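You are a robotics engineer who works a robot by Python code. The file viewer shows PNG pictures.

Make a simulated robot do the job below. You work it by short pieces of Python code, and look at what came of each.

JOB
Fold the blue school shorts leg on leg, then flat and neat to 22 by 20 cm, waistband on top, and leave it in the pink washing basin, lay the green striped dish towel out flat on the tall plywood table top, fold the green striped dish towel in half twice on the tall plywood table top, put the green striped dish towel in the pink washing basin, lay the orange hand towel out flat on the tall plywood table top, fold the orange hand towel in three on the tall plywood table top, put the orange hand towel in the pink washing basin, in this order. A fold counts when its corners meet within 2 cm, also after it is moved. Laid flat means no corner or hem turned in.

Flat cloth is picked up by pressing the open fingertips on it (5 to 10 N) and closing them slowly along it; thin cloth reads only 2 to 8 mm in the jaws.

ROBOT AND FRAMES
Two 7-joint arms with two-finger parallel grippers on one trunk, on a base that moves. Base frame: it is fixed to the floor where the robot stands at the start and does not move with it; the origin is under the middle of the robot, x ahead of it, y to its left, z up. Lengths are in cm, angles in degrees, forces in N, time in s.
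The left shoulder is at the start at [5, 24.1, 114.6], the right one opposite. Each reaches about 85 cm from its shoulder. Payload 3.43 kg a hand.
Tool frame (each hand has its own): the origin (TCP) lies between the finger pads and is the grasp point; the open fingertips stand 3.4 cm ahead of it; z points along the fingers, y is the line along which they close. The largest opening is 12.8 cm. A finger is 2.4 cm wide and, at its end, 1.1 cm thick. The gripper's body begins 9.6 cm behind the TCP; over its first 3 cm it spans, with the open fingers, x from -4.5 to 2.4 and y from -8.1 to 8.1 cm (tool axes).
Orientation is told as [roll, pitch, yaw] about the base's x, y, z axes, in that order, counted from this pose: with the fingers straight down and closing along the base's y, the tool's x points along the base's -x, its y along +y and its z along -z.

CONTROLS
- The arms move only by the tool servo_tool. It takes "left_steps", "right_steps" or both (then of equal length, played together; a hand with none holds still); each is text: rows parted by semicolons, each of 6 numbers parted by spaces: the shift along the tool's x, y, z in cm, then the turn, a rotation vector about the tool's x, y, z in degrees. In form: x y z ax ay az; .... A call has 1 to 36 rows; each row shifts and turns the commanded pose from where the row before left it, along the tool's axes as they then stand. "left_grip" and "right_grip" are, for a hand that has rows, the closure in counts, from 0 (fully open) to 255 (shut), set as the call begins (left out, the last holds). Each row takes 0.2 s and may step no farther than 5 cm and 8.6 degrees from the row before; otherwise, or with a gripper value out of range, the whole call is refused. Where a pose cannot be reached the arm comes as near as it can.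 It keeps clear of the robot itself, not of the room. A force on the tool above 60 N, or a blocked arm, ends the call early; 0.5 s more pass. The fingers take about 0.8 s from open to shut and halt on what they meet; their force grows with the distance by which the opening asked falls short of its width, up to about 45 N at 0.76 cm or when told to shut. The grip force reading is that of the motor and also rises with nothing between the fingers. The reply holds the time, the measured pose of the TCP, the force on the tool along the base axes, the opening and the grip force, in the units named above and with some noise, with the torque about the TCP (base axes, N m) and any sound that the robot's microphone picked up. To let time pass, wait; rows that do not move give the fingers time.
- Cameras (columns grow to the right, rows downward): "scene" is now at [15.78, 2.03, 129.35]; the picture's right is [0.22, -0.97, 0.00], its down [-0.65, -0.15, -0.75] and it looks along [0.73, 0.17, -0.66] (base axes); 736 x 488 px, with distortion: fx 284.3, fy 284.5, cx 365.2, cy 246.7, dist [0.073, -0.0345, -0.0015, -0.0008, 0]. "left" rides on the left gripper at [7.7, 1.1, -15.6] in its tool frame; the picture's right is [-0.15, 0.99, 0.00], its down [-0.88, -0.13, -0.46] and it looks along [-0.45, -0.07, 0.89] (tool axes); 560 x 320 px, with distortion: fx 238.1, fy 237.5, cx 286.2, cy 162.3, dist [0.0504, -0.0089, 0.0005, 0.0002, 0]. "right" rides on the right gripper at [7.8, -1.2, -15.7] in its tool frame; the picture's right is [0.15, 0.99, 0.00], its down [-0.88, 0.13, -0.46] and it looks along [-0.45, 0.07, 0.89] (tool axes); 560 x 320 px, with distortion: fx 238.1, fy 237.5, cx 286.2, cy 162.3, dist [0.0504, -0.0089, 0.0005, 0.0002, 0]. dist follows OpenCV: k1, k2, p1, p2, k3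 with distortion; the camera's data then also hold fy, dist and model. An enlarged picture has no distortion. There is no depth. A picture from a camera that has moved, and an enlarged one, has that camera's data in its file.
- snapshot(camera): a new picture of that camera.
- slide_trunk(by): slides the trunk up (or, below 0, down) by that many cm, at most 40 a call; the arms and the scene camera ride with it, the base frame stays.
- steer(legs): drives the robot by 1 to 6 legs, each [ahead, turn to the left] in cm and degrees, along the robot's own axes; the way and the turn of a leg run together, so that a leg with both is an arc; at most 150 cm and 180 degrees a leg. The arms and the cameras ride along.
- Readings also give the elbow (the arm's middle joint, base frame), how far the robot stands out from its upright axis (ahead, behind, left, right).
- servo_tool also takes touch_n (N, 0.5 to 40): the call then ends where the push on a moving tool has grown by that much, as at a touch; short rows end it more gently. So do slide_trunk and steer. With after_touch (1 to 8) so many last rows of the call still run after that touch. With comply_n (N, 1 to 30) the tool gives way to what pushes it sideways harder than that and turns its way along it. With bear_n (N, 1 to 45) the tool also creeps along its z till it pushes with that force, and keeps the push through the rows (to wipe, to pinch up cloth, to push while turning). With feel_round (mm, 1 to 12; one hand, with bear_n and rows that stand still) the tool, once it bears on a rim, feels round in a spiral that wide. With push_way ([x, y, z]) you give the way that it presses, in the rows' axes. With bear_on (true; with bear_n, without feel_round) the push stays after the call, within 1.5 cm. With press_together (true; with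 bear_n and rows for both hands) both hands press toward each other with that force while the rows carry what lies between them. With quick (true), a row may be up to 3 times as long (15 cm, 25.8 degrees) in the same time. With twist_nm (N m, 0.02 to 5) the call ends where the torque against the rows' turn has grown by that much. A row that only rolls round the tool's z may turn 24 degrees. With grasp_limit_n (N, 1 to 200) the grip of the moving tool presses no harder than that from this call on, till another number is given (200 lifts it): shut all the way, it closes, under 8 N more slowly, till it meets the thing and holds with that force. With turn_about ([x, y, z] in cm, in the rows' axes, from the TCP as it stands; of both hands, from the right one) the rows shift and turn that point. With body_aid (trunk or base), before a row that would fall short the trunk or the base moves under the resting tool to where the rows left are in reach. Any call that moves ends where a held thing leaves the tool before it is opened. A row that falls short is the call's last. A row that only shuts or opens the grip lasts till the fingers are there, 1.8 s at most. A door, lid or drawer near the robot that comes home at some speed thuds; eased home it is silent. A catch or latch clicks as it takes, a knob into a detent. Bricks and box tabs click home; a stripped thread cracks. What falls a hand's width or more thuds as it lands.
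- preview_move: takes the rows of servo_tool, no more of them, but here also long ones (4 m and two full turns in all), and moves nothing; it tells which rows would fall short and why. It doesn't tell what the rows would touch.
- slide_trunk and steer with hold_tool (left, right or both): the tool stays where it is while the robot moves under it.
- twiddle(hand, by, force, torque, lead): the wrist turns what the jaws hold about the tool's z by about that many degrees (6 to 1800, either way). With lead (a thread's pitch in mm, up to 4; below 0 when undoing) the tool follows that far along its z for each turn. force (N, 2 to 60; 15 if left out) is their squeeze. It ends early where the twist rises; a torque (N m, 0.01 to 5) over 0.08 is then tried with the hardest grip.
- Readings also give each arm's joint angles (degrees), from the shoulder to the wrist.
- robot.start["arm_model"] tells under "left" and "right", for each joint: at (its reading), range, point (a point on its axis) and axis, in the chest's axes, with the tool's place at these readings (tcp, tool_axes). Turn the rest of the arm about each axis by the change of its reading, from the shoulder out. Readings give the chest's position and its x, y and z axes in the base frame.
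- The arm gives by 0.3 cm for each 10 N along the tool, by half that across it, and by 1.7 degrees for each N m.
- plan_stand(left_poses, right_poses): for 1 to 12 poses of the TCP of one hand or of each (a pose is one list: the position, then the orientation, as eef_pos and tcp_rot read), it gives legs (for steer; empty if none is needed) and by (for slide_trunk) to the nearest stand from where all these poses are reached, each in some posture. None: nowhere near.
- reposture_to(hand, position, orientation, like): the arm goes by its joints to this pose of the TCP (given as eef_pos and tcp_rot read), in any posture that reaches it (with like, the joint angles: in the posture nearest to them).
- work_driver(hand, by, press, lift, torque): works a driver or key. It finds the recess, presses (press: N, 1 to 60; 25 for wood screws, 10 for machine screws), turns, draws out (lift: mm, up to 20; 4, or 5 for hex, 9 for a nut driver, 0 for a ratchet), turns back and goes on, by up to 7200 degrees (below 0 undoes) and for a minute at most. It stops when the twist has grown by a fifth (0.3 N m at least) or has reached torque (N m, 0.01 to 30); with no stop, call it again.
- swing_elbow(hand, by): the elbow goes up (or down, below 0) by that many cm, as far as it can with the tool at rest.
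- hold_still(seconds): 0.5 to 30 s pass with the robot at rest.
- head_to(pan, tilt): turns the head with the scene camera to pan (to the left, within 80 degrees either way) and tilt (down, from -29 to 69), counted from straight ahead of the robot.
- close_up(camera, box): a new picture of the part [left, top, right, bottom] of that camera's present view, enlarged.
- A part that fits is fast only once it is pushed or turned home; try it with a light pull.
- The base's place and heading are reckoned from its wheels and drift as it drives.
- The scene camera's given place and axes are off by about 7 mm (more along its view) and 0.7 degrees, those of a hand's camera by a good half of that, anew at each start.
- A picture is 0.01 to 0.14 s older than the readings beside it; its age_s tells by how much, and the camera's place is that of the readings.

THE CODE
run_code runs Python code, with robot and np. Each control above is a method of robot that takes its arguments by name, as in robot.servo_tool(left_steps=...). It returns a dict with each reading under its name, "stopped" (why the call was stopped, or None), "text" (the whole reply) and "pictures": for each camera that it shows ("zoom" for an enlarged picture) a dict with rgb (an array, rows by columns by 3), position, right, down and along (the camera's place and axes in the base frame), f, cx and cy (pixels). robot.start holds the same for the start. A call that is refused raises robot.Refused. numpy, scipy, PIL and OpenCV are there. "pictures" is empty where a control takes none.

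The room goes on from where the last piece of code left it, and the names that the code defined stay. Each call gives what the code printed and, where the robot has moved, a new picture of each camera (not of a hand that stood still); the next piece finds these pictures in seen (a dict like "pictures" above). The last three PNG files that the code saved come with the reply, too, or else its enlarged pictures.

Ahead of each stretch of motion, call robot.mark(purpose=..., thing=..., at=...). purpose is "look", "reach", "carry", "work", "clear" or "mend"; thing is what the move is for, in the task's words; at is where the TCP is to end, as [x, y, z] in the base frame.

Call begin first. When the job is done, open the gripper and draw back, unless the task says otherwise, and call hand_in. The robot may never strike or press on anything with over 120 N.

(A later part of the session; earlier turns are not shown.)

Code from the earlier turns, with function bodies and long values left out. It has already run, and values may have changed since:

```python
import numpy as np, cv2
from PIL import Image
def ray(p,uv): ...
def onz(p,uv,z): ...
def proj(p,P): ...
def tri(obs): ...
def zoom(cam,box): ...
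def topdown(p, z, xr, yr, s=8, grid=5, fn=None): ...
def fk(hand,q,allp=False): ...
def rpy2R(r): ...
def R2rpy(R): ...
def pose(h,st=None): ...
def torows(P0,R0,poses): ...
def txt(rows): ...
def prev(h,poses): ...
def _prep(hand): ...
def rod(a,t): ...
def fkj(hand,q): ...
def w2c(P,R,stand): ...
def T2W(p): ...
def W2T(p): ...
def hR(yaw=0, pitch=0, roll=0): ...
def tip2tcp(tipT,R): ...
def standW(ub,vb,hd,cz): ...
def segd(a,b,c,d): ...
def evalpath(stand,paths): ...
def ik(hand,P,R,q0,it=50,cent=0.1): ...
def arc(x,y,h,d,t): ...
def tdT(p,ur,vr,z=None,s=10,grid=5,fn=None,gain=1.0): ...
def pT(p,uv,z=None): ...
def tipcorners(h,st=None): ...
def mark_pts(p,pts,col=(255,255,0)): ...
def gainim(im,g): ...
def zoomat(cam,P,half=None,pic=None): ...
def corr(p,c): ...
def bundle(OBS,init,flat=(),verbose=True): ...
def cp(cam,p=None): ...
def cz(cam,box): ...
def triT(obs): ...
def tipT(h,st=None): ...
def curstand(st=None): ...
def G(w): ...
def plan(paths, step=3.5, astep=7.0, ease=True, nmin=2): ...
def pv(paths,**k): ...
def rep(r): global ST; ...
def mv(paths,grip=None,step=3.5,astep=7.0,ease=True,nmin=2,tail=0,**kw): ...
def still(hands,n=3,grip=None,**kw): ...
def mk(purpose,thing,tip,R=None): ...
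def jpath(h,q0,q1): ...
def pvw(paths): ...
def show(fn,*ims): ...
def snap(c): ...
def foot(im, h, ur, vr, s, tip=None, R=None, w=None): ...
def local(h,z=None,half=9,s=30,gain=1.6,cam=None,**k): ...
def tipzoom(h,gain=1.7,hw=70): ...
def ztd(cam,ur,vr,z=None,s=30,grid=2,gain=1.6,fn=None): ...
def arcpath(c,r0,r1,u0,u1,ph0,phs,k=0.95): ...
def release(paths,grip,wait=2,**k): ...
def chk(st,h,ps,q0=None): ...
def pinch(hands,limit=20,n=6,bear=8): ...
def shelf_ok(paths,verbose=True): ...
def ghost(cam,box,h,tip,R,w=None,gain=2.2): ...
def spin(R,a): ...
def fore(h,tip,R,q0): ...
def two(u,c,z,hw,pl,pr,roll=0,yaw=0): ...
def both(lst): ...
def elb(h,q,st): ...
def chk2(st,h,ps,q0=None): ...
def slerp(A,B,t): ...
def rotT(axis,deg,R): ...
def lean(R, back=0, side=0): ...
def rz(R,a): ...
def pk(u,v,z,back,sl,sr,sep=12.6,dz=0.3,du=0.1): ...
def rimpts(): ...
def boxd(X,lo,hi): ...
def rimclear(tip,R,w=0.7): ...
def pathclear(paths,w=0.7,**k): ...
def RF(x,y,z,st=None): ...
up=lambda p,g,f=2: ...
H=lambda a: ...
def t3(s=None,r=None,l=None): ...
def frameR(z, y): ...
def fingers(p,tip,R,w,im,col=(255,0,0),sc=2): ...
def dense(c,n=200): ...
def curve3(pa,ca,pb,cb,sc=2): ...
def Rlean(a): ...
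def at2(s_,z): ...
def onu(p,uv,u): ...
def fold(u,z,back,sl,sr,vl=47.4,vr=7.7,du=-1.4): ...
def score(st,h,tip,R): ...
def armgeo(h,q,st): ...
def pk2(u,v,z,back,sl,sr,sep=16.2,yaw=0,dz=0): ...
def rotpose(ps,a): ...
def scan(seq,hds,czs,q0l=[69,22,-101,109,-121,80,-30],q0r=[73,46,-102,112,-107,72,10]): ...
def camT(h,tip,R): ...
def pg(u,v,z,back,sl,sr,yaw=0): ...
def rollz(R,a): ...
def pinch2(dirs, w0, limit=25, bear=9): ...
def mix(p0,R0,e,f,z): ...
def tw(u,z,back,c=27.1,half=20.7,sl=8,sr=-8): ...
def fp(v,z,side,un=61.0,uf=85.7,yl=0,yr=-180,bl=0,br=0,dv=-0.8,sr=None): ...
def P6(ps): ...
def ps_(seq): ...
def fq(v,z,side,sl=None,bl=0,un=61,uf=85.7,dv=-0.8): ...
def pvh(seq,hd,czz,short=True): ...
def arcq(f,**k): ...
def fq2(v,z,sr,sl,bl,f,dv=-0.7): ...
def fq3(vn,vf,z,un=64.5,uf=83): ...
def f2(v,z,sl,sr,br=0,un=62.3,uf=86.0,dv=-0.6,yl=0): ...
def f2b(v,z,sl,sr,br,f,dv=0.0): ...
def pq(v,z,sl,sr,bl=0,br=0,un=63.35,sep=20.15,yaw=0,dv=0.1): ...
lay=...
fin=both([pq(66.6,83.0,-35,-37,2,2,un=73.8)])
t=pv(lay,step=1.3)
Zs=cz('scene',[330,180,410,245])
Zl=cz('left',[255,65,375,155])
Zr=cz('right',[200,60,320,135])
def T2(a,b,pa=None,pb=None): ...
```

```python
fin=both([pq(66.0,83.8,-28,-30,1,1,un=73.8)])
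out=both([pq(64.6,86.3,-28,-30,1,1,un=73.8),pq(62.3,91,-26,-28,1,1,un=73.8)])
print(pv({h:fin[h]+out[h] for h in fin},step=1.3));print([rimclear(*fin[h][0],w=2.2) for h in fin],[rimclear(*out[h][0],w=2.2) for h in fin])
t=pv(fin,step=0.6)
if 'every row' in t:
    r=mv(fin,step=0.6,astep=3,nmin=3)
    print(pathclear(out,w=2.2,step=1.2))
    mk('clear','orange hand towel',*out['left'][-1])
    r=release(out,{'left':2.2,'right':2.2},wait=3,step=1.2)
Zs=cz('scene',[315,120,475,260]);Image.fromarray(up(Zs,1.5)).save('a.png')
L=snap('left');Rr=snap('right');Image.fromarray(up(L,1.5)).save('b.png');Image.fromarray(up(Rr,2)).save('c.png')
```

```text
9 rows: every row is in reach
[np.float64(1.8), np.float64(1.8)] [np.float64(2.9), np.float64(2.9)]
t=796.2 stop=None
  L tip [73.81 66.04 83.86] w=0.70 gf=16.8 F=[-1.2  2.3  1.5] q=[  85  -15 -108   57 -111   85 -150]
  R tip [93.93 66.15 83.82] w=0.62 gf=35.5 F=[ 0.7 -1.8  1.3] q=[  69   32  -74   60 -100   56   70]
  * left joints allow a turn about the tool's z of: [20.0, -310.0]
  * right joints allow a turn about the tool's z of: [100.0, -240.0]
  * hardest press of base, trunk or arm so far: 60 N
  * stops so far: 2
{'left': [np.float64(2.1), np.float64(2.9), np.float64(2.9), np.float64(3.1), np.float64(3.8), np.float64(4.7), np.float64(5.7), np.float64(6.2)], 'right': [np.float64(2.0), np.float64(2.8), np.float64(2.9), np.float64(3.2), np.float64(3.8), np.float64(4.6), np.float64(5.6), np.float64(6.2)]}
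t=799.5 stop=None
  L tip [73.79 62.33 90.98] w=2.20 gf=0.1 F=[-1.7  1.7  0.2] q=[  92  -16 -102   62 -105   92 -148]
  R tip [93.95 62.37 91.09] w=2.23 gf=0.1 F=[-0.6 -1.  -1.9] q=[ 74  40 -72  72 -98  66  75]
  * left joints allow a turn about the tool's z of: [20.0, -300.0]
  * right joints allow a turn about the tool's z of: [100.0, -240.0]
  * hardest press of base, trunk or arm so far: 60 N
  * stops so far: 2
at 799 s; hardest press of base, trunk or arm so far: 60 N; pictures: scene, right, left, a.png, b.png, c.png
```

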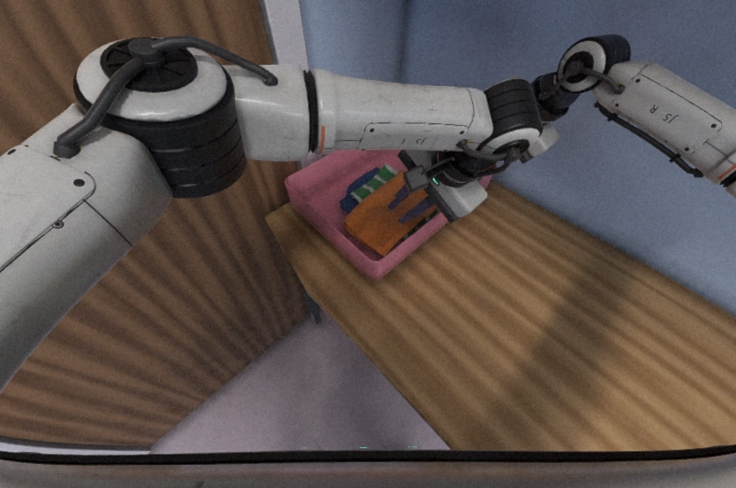

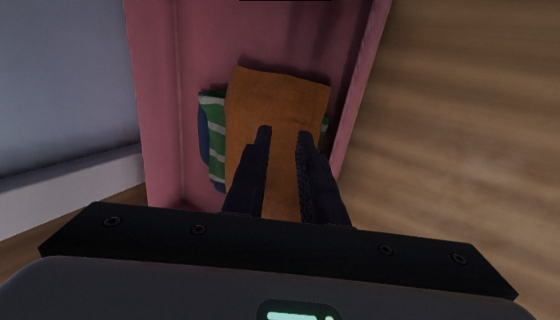

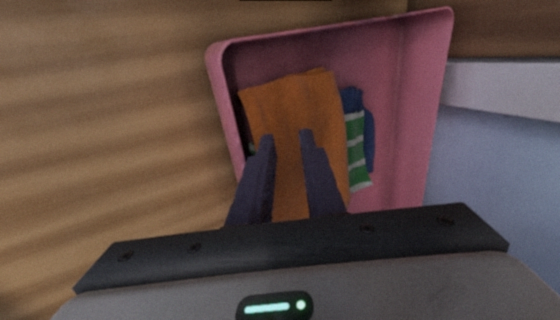

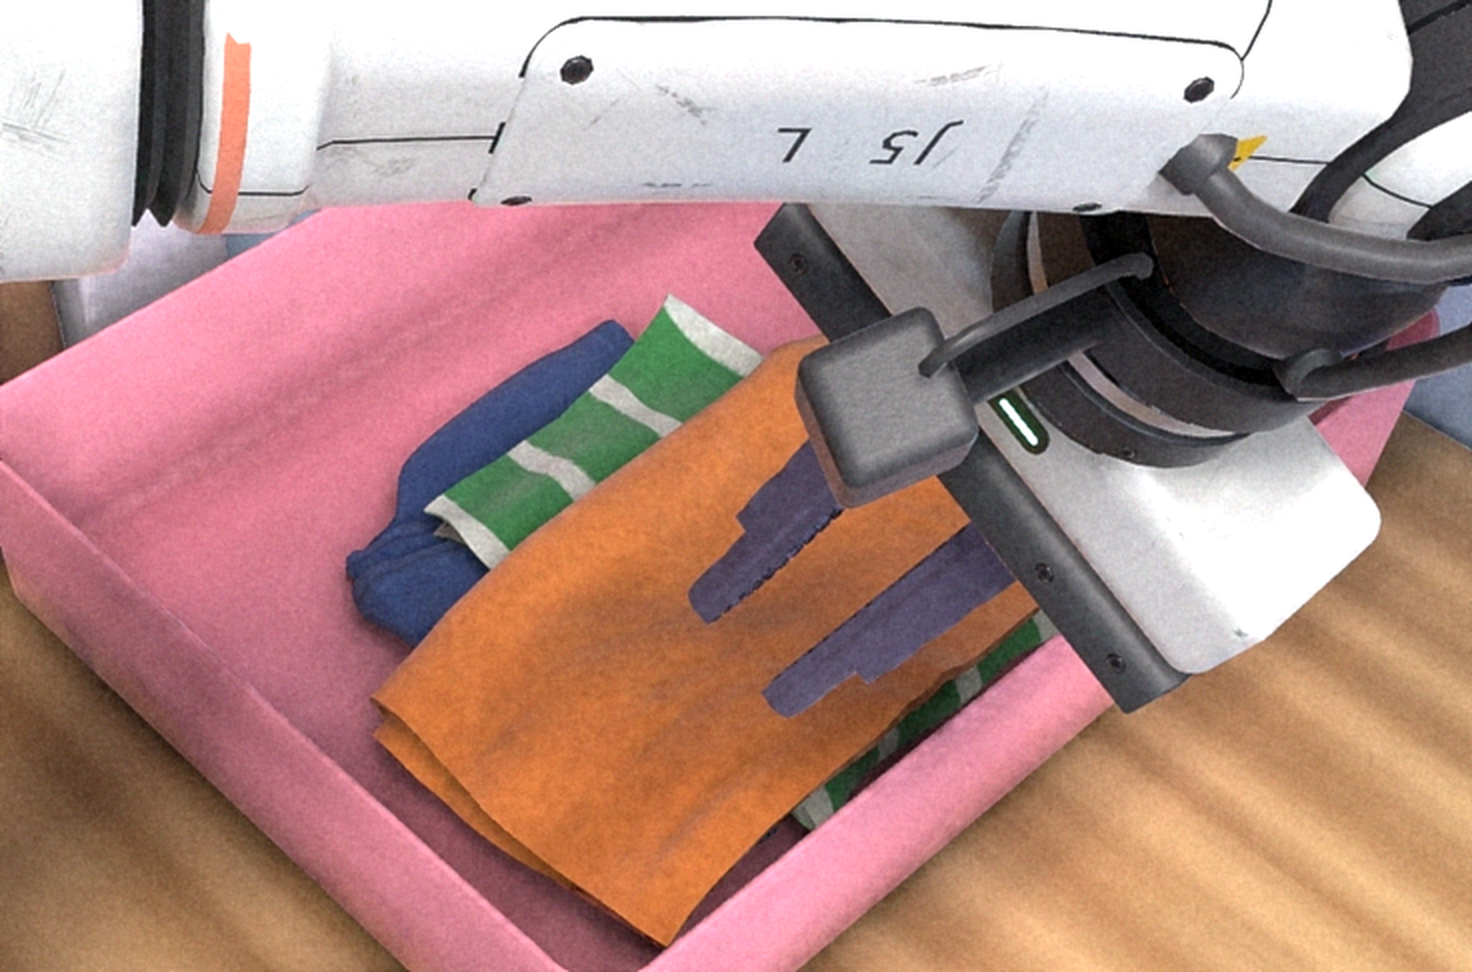

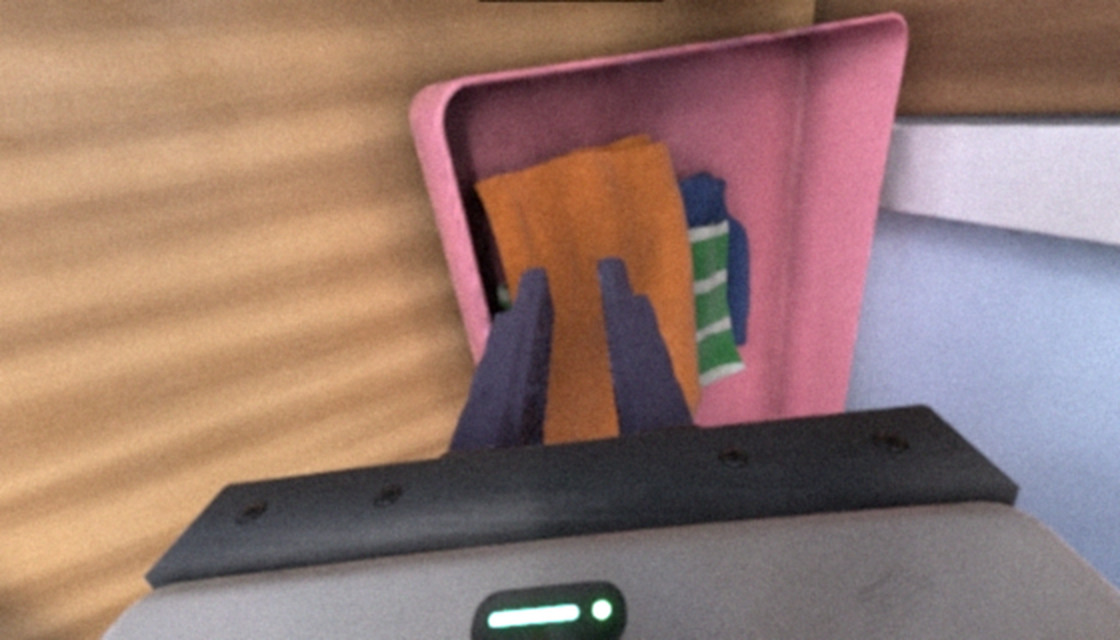

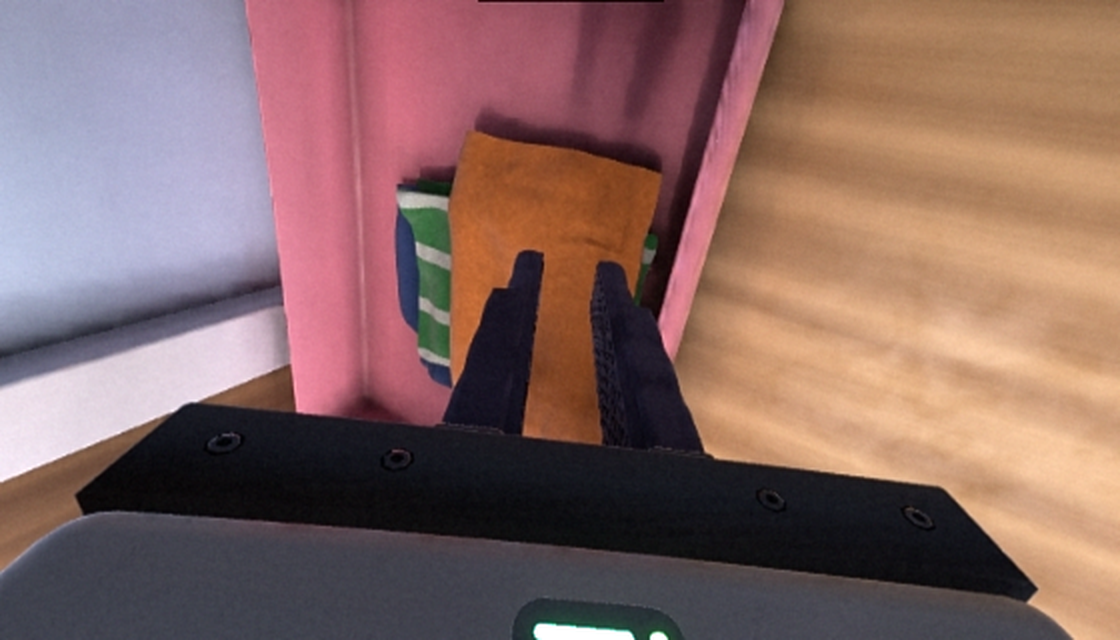

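```python
Zs=cz('scene',[340,205,420,262]);Zl=cz('left',[230,58,345,125]);Zr=cz('right',[225,55,345,125])
Image.fromarray(up(Zs,1.4)).save('a.png');Image.fromarray(up(Zl,1.6)).save('b.png');Image.fromarray(up(Zr,2.0)).save('c.png')
```

```text
at 799 s; hardest press of base, trunk or arm so far: 60 N; pictures: a.png, b.png, c.png
```

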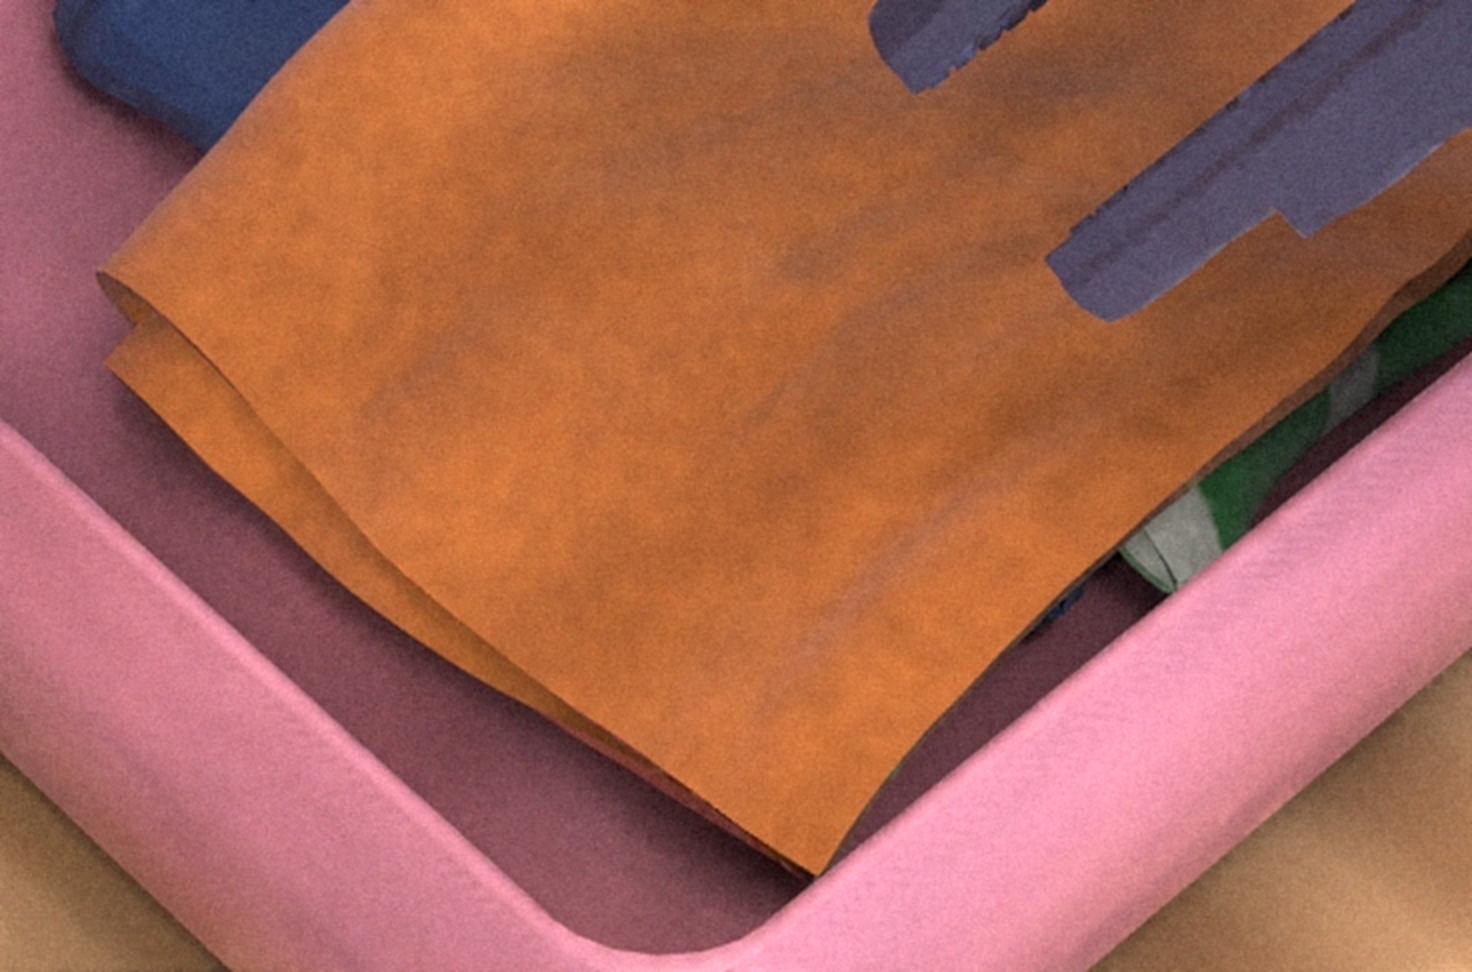

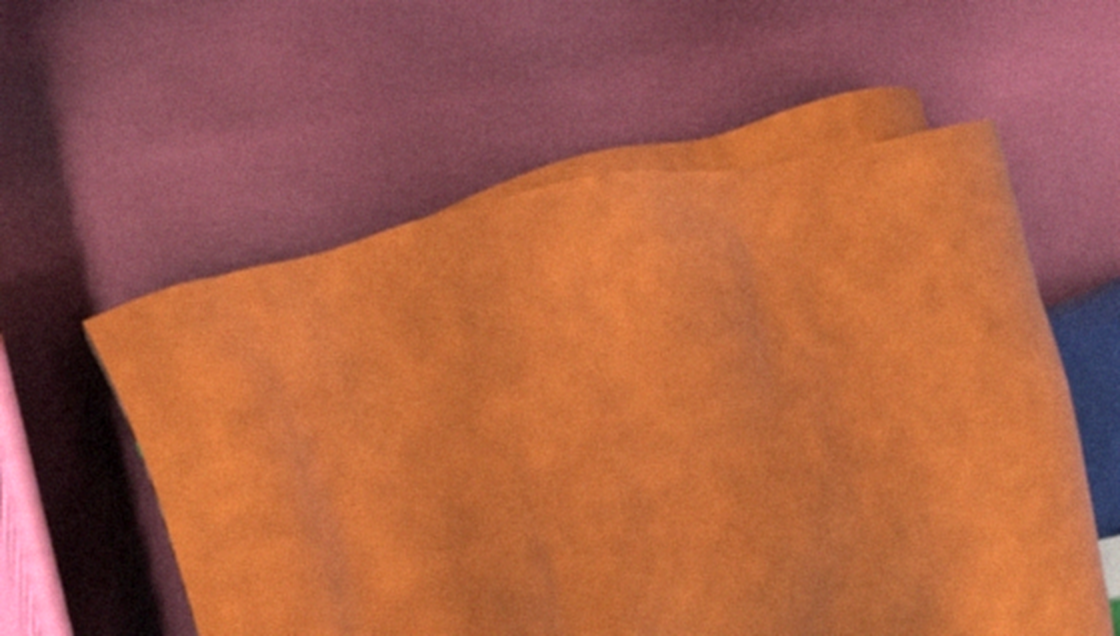

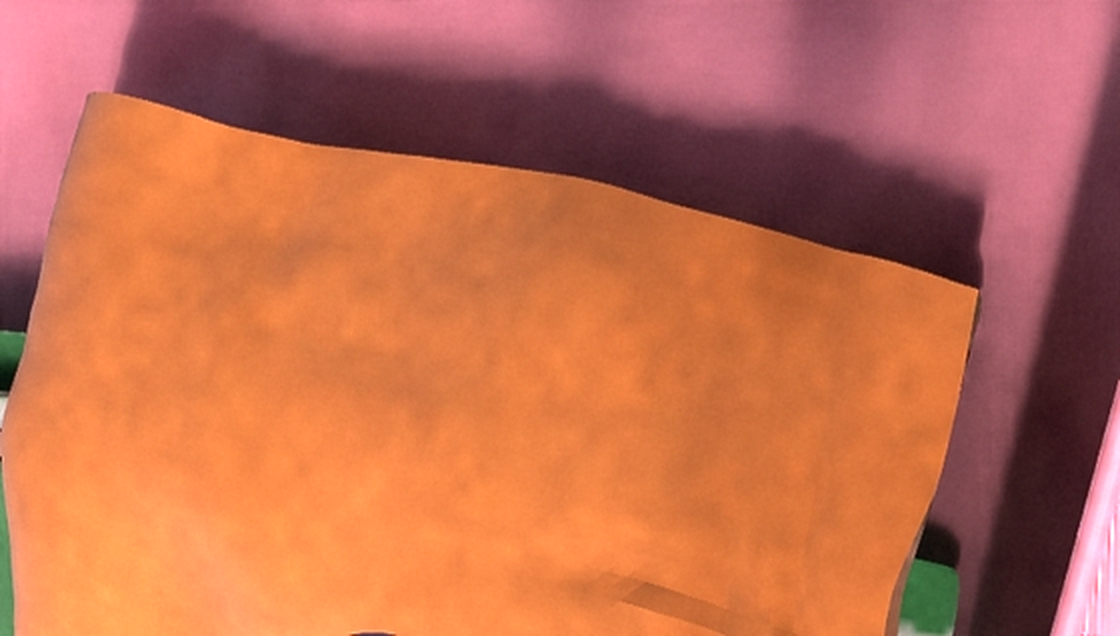

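```python
tc=T2((820,875),(84,321));print('top corner near',tc)
for u_ in (70.2,70.7,71.2):
    ap=onu(Zs,(805/2,879/2),u_);print(' apex if u',u_,ap,np.linalg.norm(ap-tc[0]).round(2))
ic=T2((105,362),(917,92));lf=T2((98,275),(996,122));print('inner',ic,'left fold',lf,np.linalg.norm(ic[0]-lf[0]))
print('far: top corner',[pT(Zr,(978/2,290/2),z)[0] for z in (79,80,81)],'left fold',[pT(Zr,(90/2,93/2),z)[0] for z in (78,79,80)])
Zg=cz('scene',[335,160,410,220]);Image.fromarray(up(Zg,1.4)).save('a.png')
Zg2=cz('left',[325,80,395,200]);Zg3=cz('right',[185,80,245,200]);Image.fromarray(up(Zg2,1.6)).save('b.png');Image.fromarray(up(Zg3,2.0)).save('c.png')
```

```text
top corner near (array([70.61, 61.84, 78.99]), array([0.03, 0.03]))
 apex if u 70.2 [70.2 61.8 79.4] 0.58
 apex if u 70.7 [70.7 62.2 78.4] 0.7
 apex if u 71.2 [71.2 62.6 77.4] 1.86
inner (array([70.41, 76.24, 76.78]), array([0.01, 0.01])) left fold (array([70.94, 76.96, 77.76]), array([0.03, 0.03])) 1.3265368445693497
far: top corner [array([97.53, 62.95, 79.  ]), array([97.65, 62.66, 80.  ]), array([97.78, 62.36, 81.  ])] left fold [array([97.34, 78.67, 78.  ]), array([97.47, 77.87, 79.  ]), array([97.6 , 77.07, 80.  ])]
at 799 s; hardest press of base, trunk or arm so far: 60 N; pictures: a.png, b.png, c.png
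```

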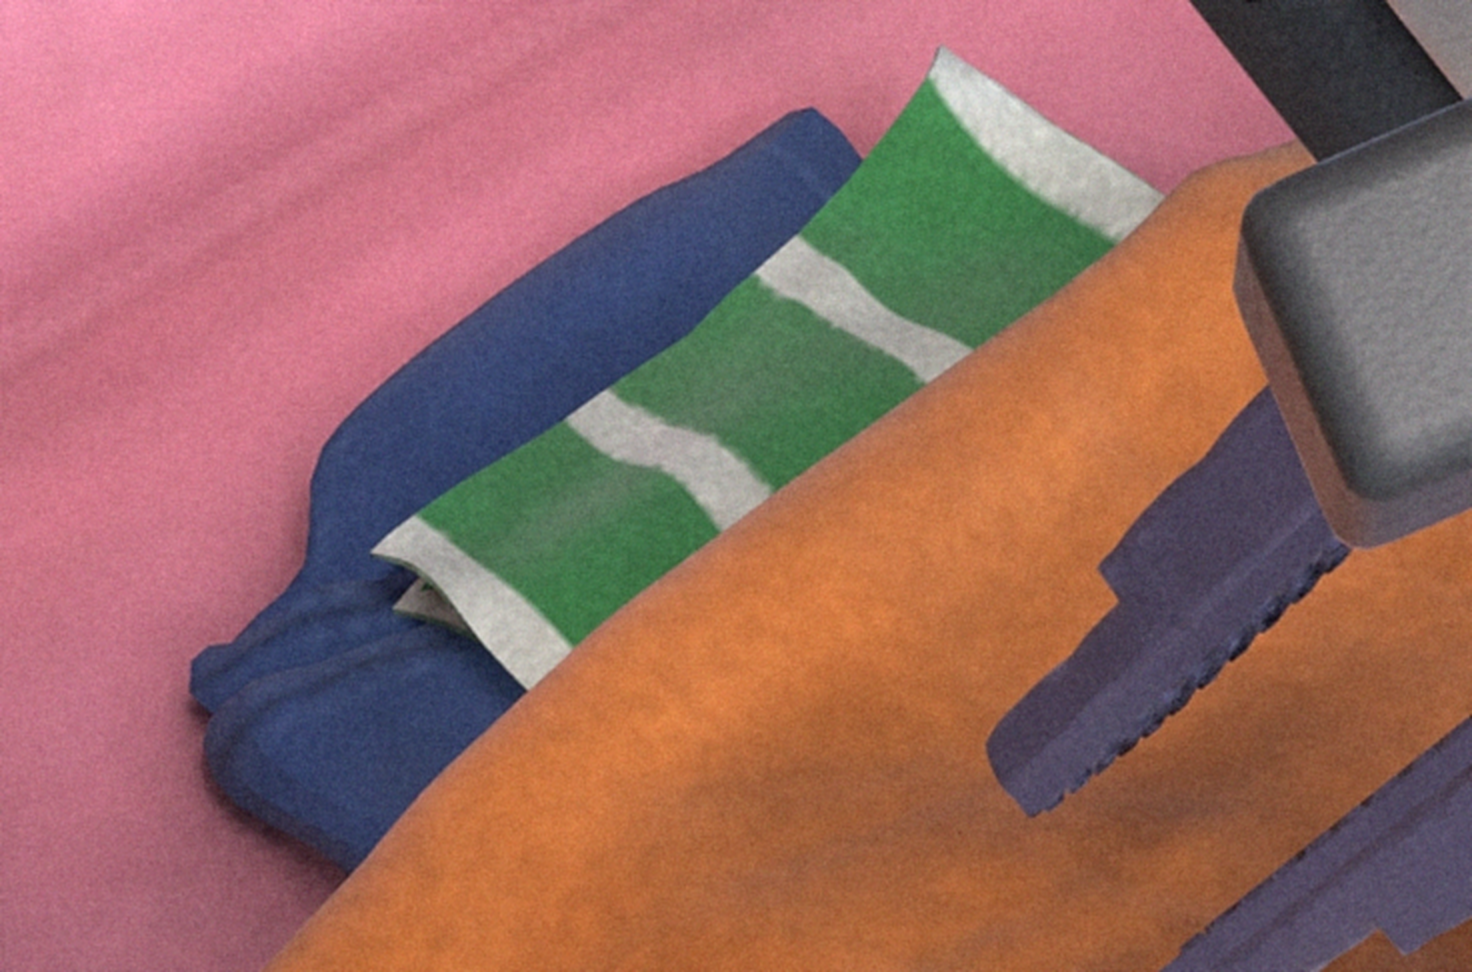

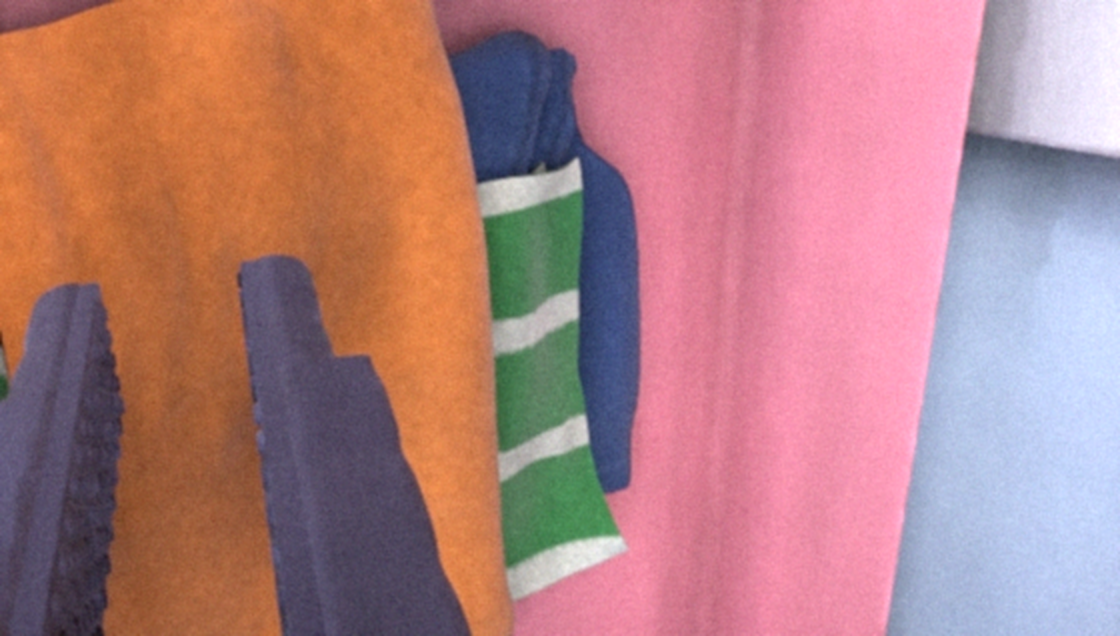

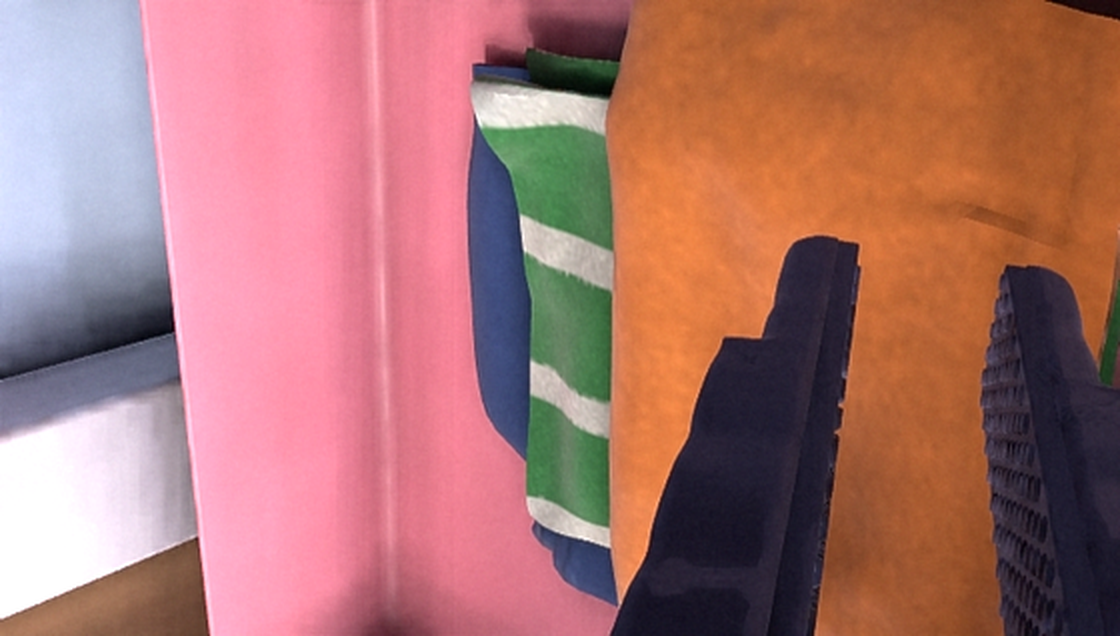

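```python
uc=triT([(Zg,np.array((941,47))/2),(Zg2,np.array((628,549))/2),(Zg3,np.array((471,88))/2)]);print('far-left upper',uc)
for z in (77,77.5,78,78.5,79):
    q=pT(Zg3,(528/2,49/2),z)[0];u2=pT(Zg3,(471/2,88/2),uc[0][2])[0];print(z,q,'plan %.2f 3d %.2f'%(np.linalg.norm((q-u2)[:2]),np.linalg.norm(q-u2)))
a_=triT([(Zg,np.array((371,551))/2),(Zg2,np.array((577,157))/2)]);b_=triT([(Zg,np.array((393,608))/2),(Zg2,np.array((541,163))/2)]);print(a_,b_,np.linalg.norm(a_[0]-b_[0]))
print('shorts far-left',triT([(Zg,np.array((812,108))/2),(Zg2,np.array((629,487))/2),(Zg3,np.array((473,66))/2)]))
Z4=cz('right',[192,82,232,110]);Image.fromarray(up(Z4,2.2)).save('a.png');print(W2T(Z4['position']))
```

```text
far-left upper (array([91.98, 82.93, 80.57]), array([0.12, 0.12, 0.17]))
77 [92.56 84.37 77.  ] plan 1.35 3d 3.82
77.5 [92.7  83.89 77.5 ] plan 1.04 3d 3.24
78 [92.84 83.41 78.  ] plan 0.92 3d 2.73
78.5 [92.98 82.94 78.5 ] plan 1.06 3d 2.32
79 [93.12 82.46 79.  ] plan 1.37 3d 2.08
(array([77.8 , 81.74, 78.91]), array([0., 0.])) (array([78.44, 82.03, 76.95]), array([0.01, 0.01])) 2.082138323935271
shorts far-left (array([91.77, 85.7 , 77.74]), array([0.15, 0.14, 0.22]))
[101.33713204  54.2088694  108.62182082]
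at 799 s; hardest press of base, trunk or arm so far: 60 N; pictures: a.png
```

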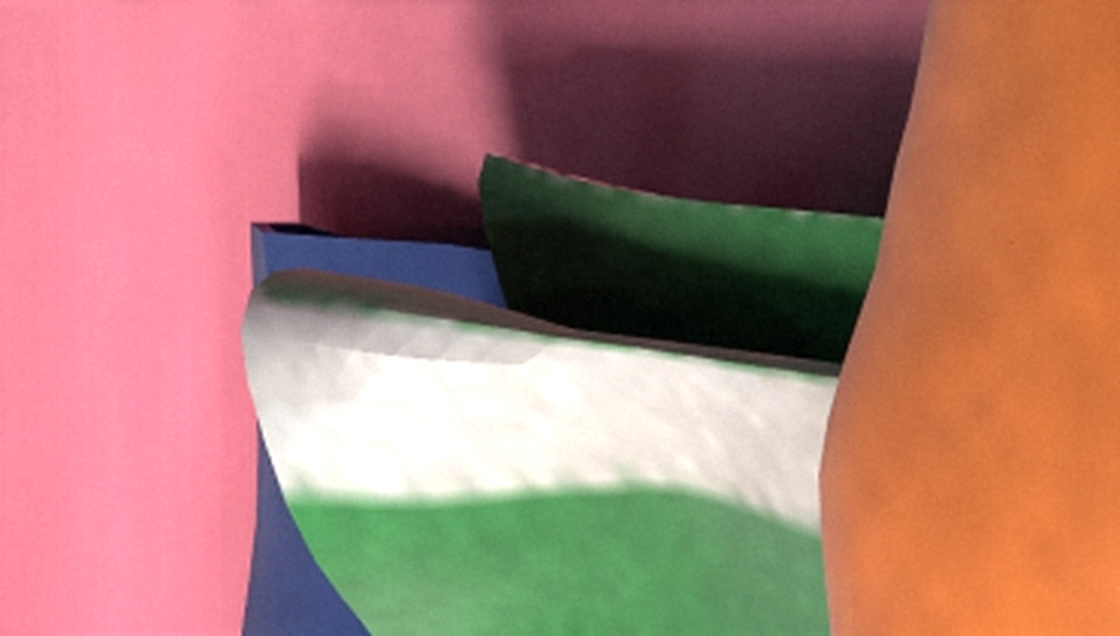

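```python
Zq=cz('right',[200,60,320,135]);P1,R1_=pose('right');Ro=lean(hR(-180),2,-37);Po=tip2tcp((93.96,67.4,84.75),Ro)
Zo=dict(Zq);M=Ro@R1_.T
Zo['position']=Po+M@(np.array(Zq['position'])-P1)
for k_ in ('right','down','along'):Zo[k_]=M@np.array(Zq[k_])
for nm,a,b in (('shorts',(161,361),(252,223)),('lower',(240,342),(487,155)),('upper',(128,396),(262,282))):
    print(nm,triT([(Zo,np.array(a)/2),(Z4,np.array(b)/2)]))
Z5=cz('scene',[375,160,400,180]);Z6=cz('left',[350,170,385,198]);Z7=cz('scene',[345,188,370,208]);Z8=cz('left',[345,100,375,125])
show('a.png',gainim(Z5['rgb'],1.3),gainim(Z6['rgb'],1.5));show('b.png',gainim(Z7['rgb'],1.5),gainim(Z8['rgb'],1.6))
```

```text
shorts (array([91.35, 87.77, 76.07]), array([0.05, 0.05]))
lower (array([92.81, 83.85, 77.6 ]), array([0.04, 0.04]))
upper (array([92.18, 83.51, 80.11]), array([0.02, 0.02]))
at 799 s; hardest press of base, trunk or arm so far: 60 N; pictures: a.png, b.png
```

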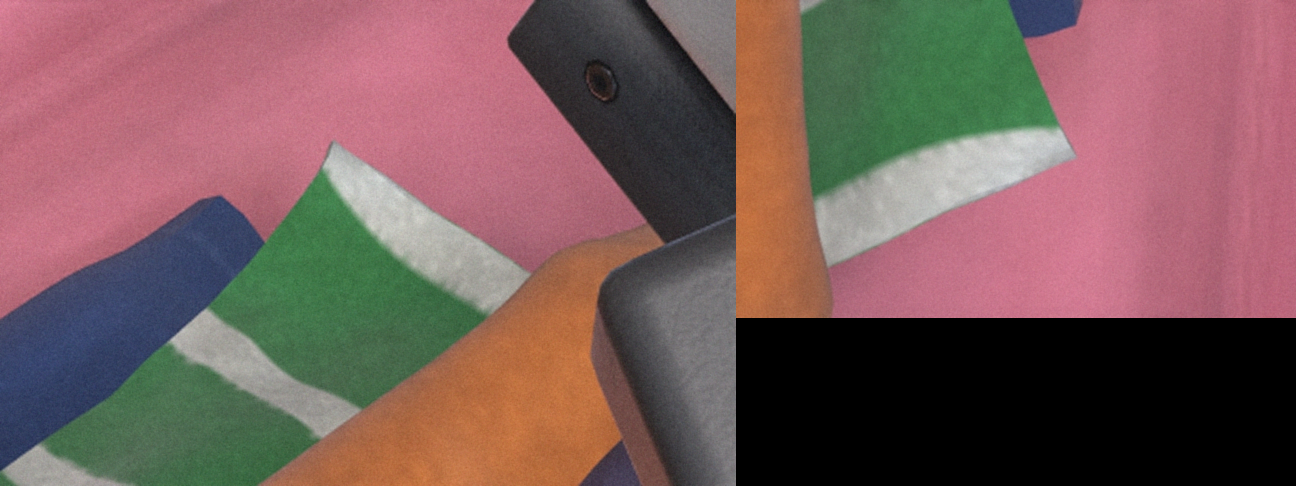

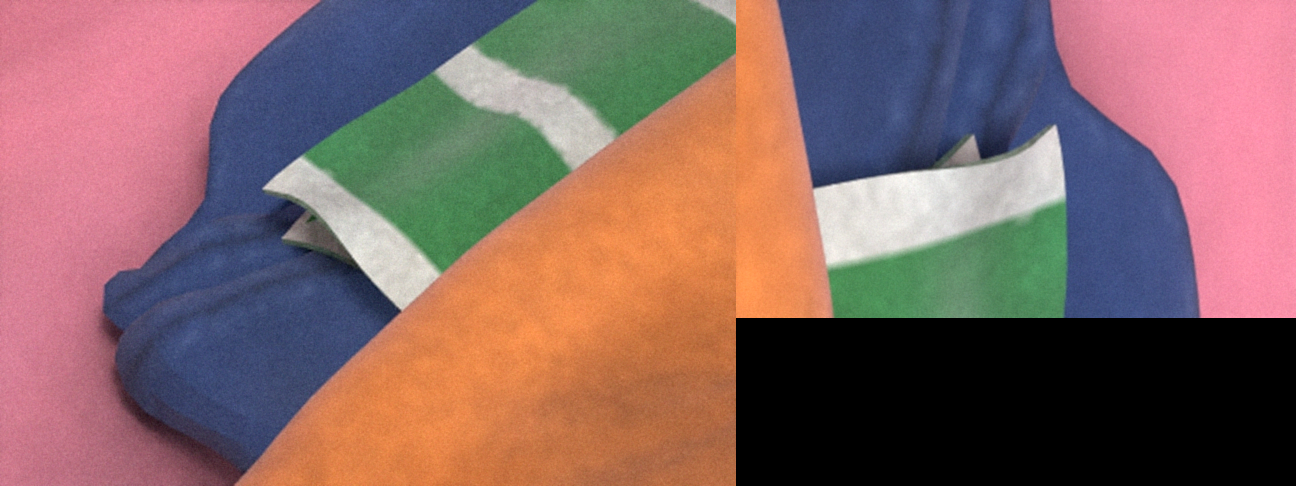

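```python
a_=triT([(Z7,(263,189)),(Z8,(1055-736,125))]);b_=triT([(Z7,(281,239)),(Z8,(973-736,134))]);print(a_,b_,np.linalg.norm(a_[0]-b_[0]))
print('upper far-left',triT([(Z5,(332,142)),(Z6,(1075-736,156))]),triT([(Z6,(1075-736,156)),(Z4,(243/2,322/2))]),triT([(Z5,(332,142)),(Z4,(243/2,322/2))]))
print('shorts',triT([(Z5,(219,196)),(Z6,(1076-736,26))]),triT([(Z6,(1076-736,26)),(Z4,(252/2,223/2))]))
print(W2T(Z7['position']),W2T(Z8['position']))
```

```text
(array([77.88, 81.85, 78.77]), array([0.01, 0.01])) (array([78.36, 81.99, 77.03]), array([0.01, 0.01])) 1.8104143172213332
upper far-left (array([92.85, 83.74, 79.56]), array([0.08, 0.08])) (array([92.05, 82.91, 80.65]), array([0.15, 0.15])) (array([91.98, 83.1 , 80.49]), array([0.13, 0.13]))
shorts (array([92.84, 86.71, 76.44]), array([0.1, 0.1])) (array([91.88, 85.66, 77.85]), array([0.18, 0.18]))
[ 43.3599613   40.02684417 132.71736851] [ 65.3987534   54.54703405 108.9488157 ]
at 799 s; hardest press of base, trunk or arm so far: 60 N; pictures: none, as the robot has not moved
```

```python
look=((93.5,78.5,90.5),lean(hR(-180),2,-42))
print(pv({'right':[look]}),camT('right',*look))
for az,ln in ((55,42),(50,46),(60,40)):
    d=np.array([np.cos(np.radians(az))*np.sin(np.radians(ln)),np.sin(np.radians(az))*np.sin(np.radians(ln)),-np.cos(np.radians(ln))])
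    Rp=frameR(d,[np.sin(np.radians(az)),-np.cos(np.radians(az)),0])
    print(az,ln,W2T(Rp[:,0]).round(2),pv({'right':[look,((92,82.5,85),Rp),((92,83,78.3),Rp)]}),rimclear((92,83,78.3),Rp,0.1))
```

```text
6 rows: every row is in reach [100.8  66.6 105.8]
55 42 [0.43 0.61 0.67] 17 rows: right hand would fall short: row 12, 13, 14, 15, 16, 17 (row 12: the arm would meet the other arm; short by 0.5 cm and 4.0 degrees; the last pose is in reach with the trunk moved by -20.0 cm; with body_aid the robot looks for a place from which the rows are in reach) 7.4
50 46 [0.45 0.53 0.72] 17 rows: right hand would fall short: row 12, 13, 14, 15, 16, 17 (row 12: the arm would meet the other arm; short by 0.6 cm and 5.0 degrees; the last pose is in reach with the trunk moved by -25.0 cm; with body_aid the robot looks for a place from which the rows are in reach) 6.5
60 40 [0.38 0.66 0.64] 18 rows: right hand would fall short: row 13, 14, 15, 16, 17, 18 (row 13: the arm would meet the other arm; short by 0.8 cm and 7.0 degrees; the last pose is in reach with the trunk moved by -20.0 cm; with body_aid the robot looks for a place from which the rows are in reach) 7.8
at 799 s; hardest press of base, trunk or arm so far: 60 N; pictures: scene
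```

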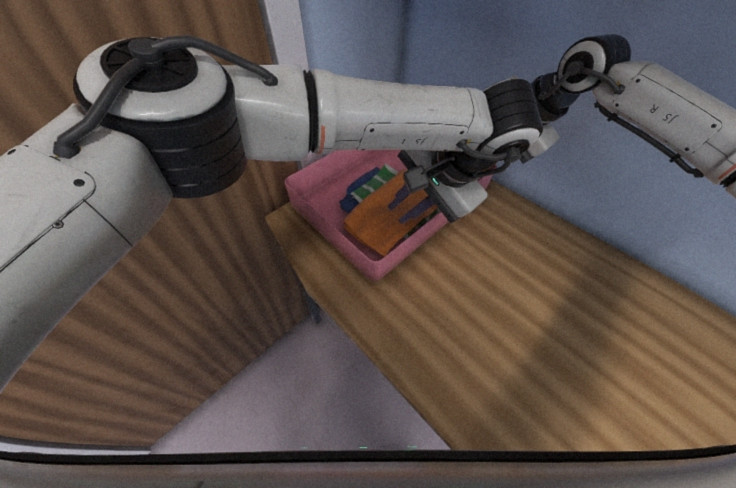

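```python
Lrest=((56,62,97),rz(lean(hR(0),5,-4),40))
pp={'left':[((68,62,95),slerp(pose('left')[1],Lrest[1],0.35)),Lrest],'right':[((93.8,69,91.5),slerp(pose('right')[1],look[1],0.45)),look]}
chk2(curstand(),'left',pp['left'])
t=pv(pp,step=3);print(t);ok=shelf_ok(pp);print(pathclear(pp,w=6,step=3))
if ok and 'every row' in t:
    mk('mend','green striped dish towel',*look)
    r=mv(pp,grip={'left':10},step=3)
    Rr=snap('right');c=proj(Rr,T2W([92.3,83,79.5]))[0];print(c)
    Z9=cz('right',[c[0]-32,c[1]-24,c[0]+32,c[1]+24]);Image.fromarray(up(Z9,2.0)).save('a.png')
    Zs=cz('scene',[315,130,475,260]);Image.fromarray(up(Zs,1.3)).save('b.png')
    Image.fromarray(up(Rr,1.9)).save('c.png')
```

```text
l [68 62 95] err 0.0/0.0 [ 104   -4 -105   80  -88   89 -130] elbow [ 43.  68. 127.] wrist [ 68.  53. 120.]
   l [56 62 97] err 0.0/0.0 [ 109   22 -102  111  -81   83 -100] elbow [ 31.  76. 129.] wrist [ 55.  59. 124.]
8 rows: every row is in reach
highest point under the shelf: 123.9
{'left': [np.float64(6.6), np.float64(8.6), np.float64(10.0), np.float64(10.9), np.float64(11.8), np.float64(12.7), np.float64(13.8), np.float64(14.4)], 'right': [np.float64(5.4), np.float64(6.1), np.float64(7.5), np.float64(8.7), np.float64(9.8), np.float64(11.2), np.float64(11.6), np.float64(11.4)]}
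t=801.6 stop=None
  L tip [56.02 62.08 96.99] w=10.00 gf=0.2 F=[-1.8  0.8  0.2] q=[  93   24  -85  111  -91   97 -100]
  R tip [93.46 78.61 90.37] w=2.23 gf=0.0 F=[ 0.1 -1.5 -1.4] q=[ 75  12 -67  33 -94  51  56]
  * left joints allow a turn about the tool's z of: [70.0, -270.0]
  * right joints allow a turn about the tool's z of: [110.0, -230.0]
  * hardest press of base, trunk or arm so far: 60 N
  * stops so far: 2
[311.98749139 123.63226465]
at 802 s; hardest press of base, trunk or arm so far: 60 N; pictures: scene, right, left, a.png, b.png, c.png
```

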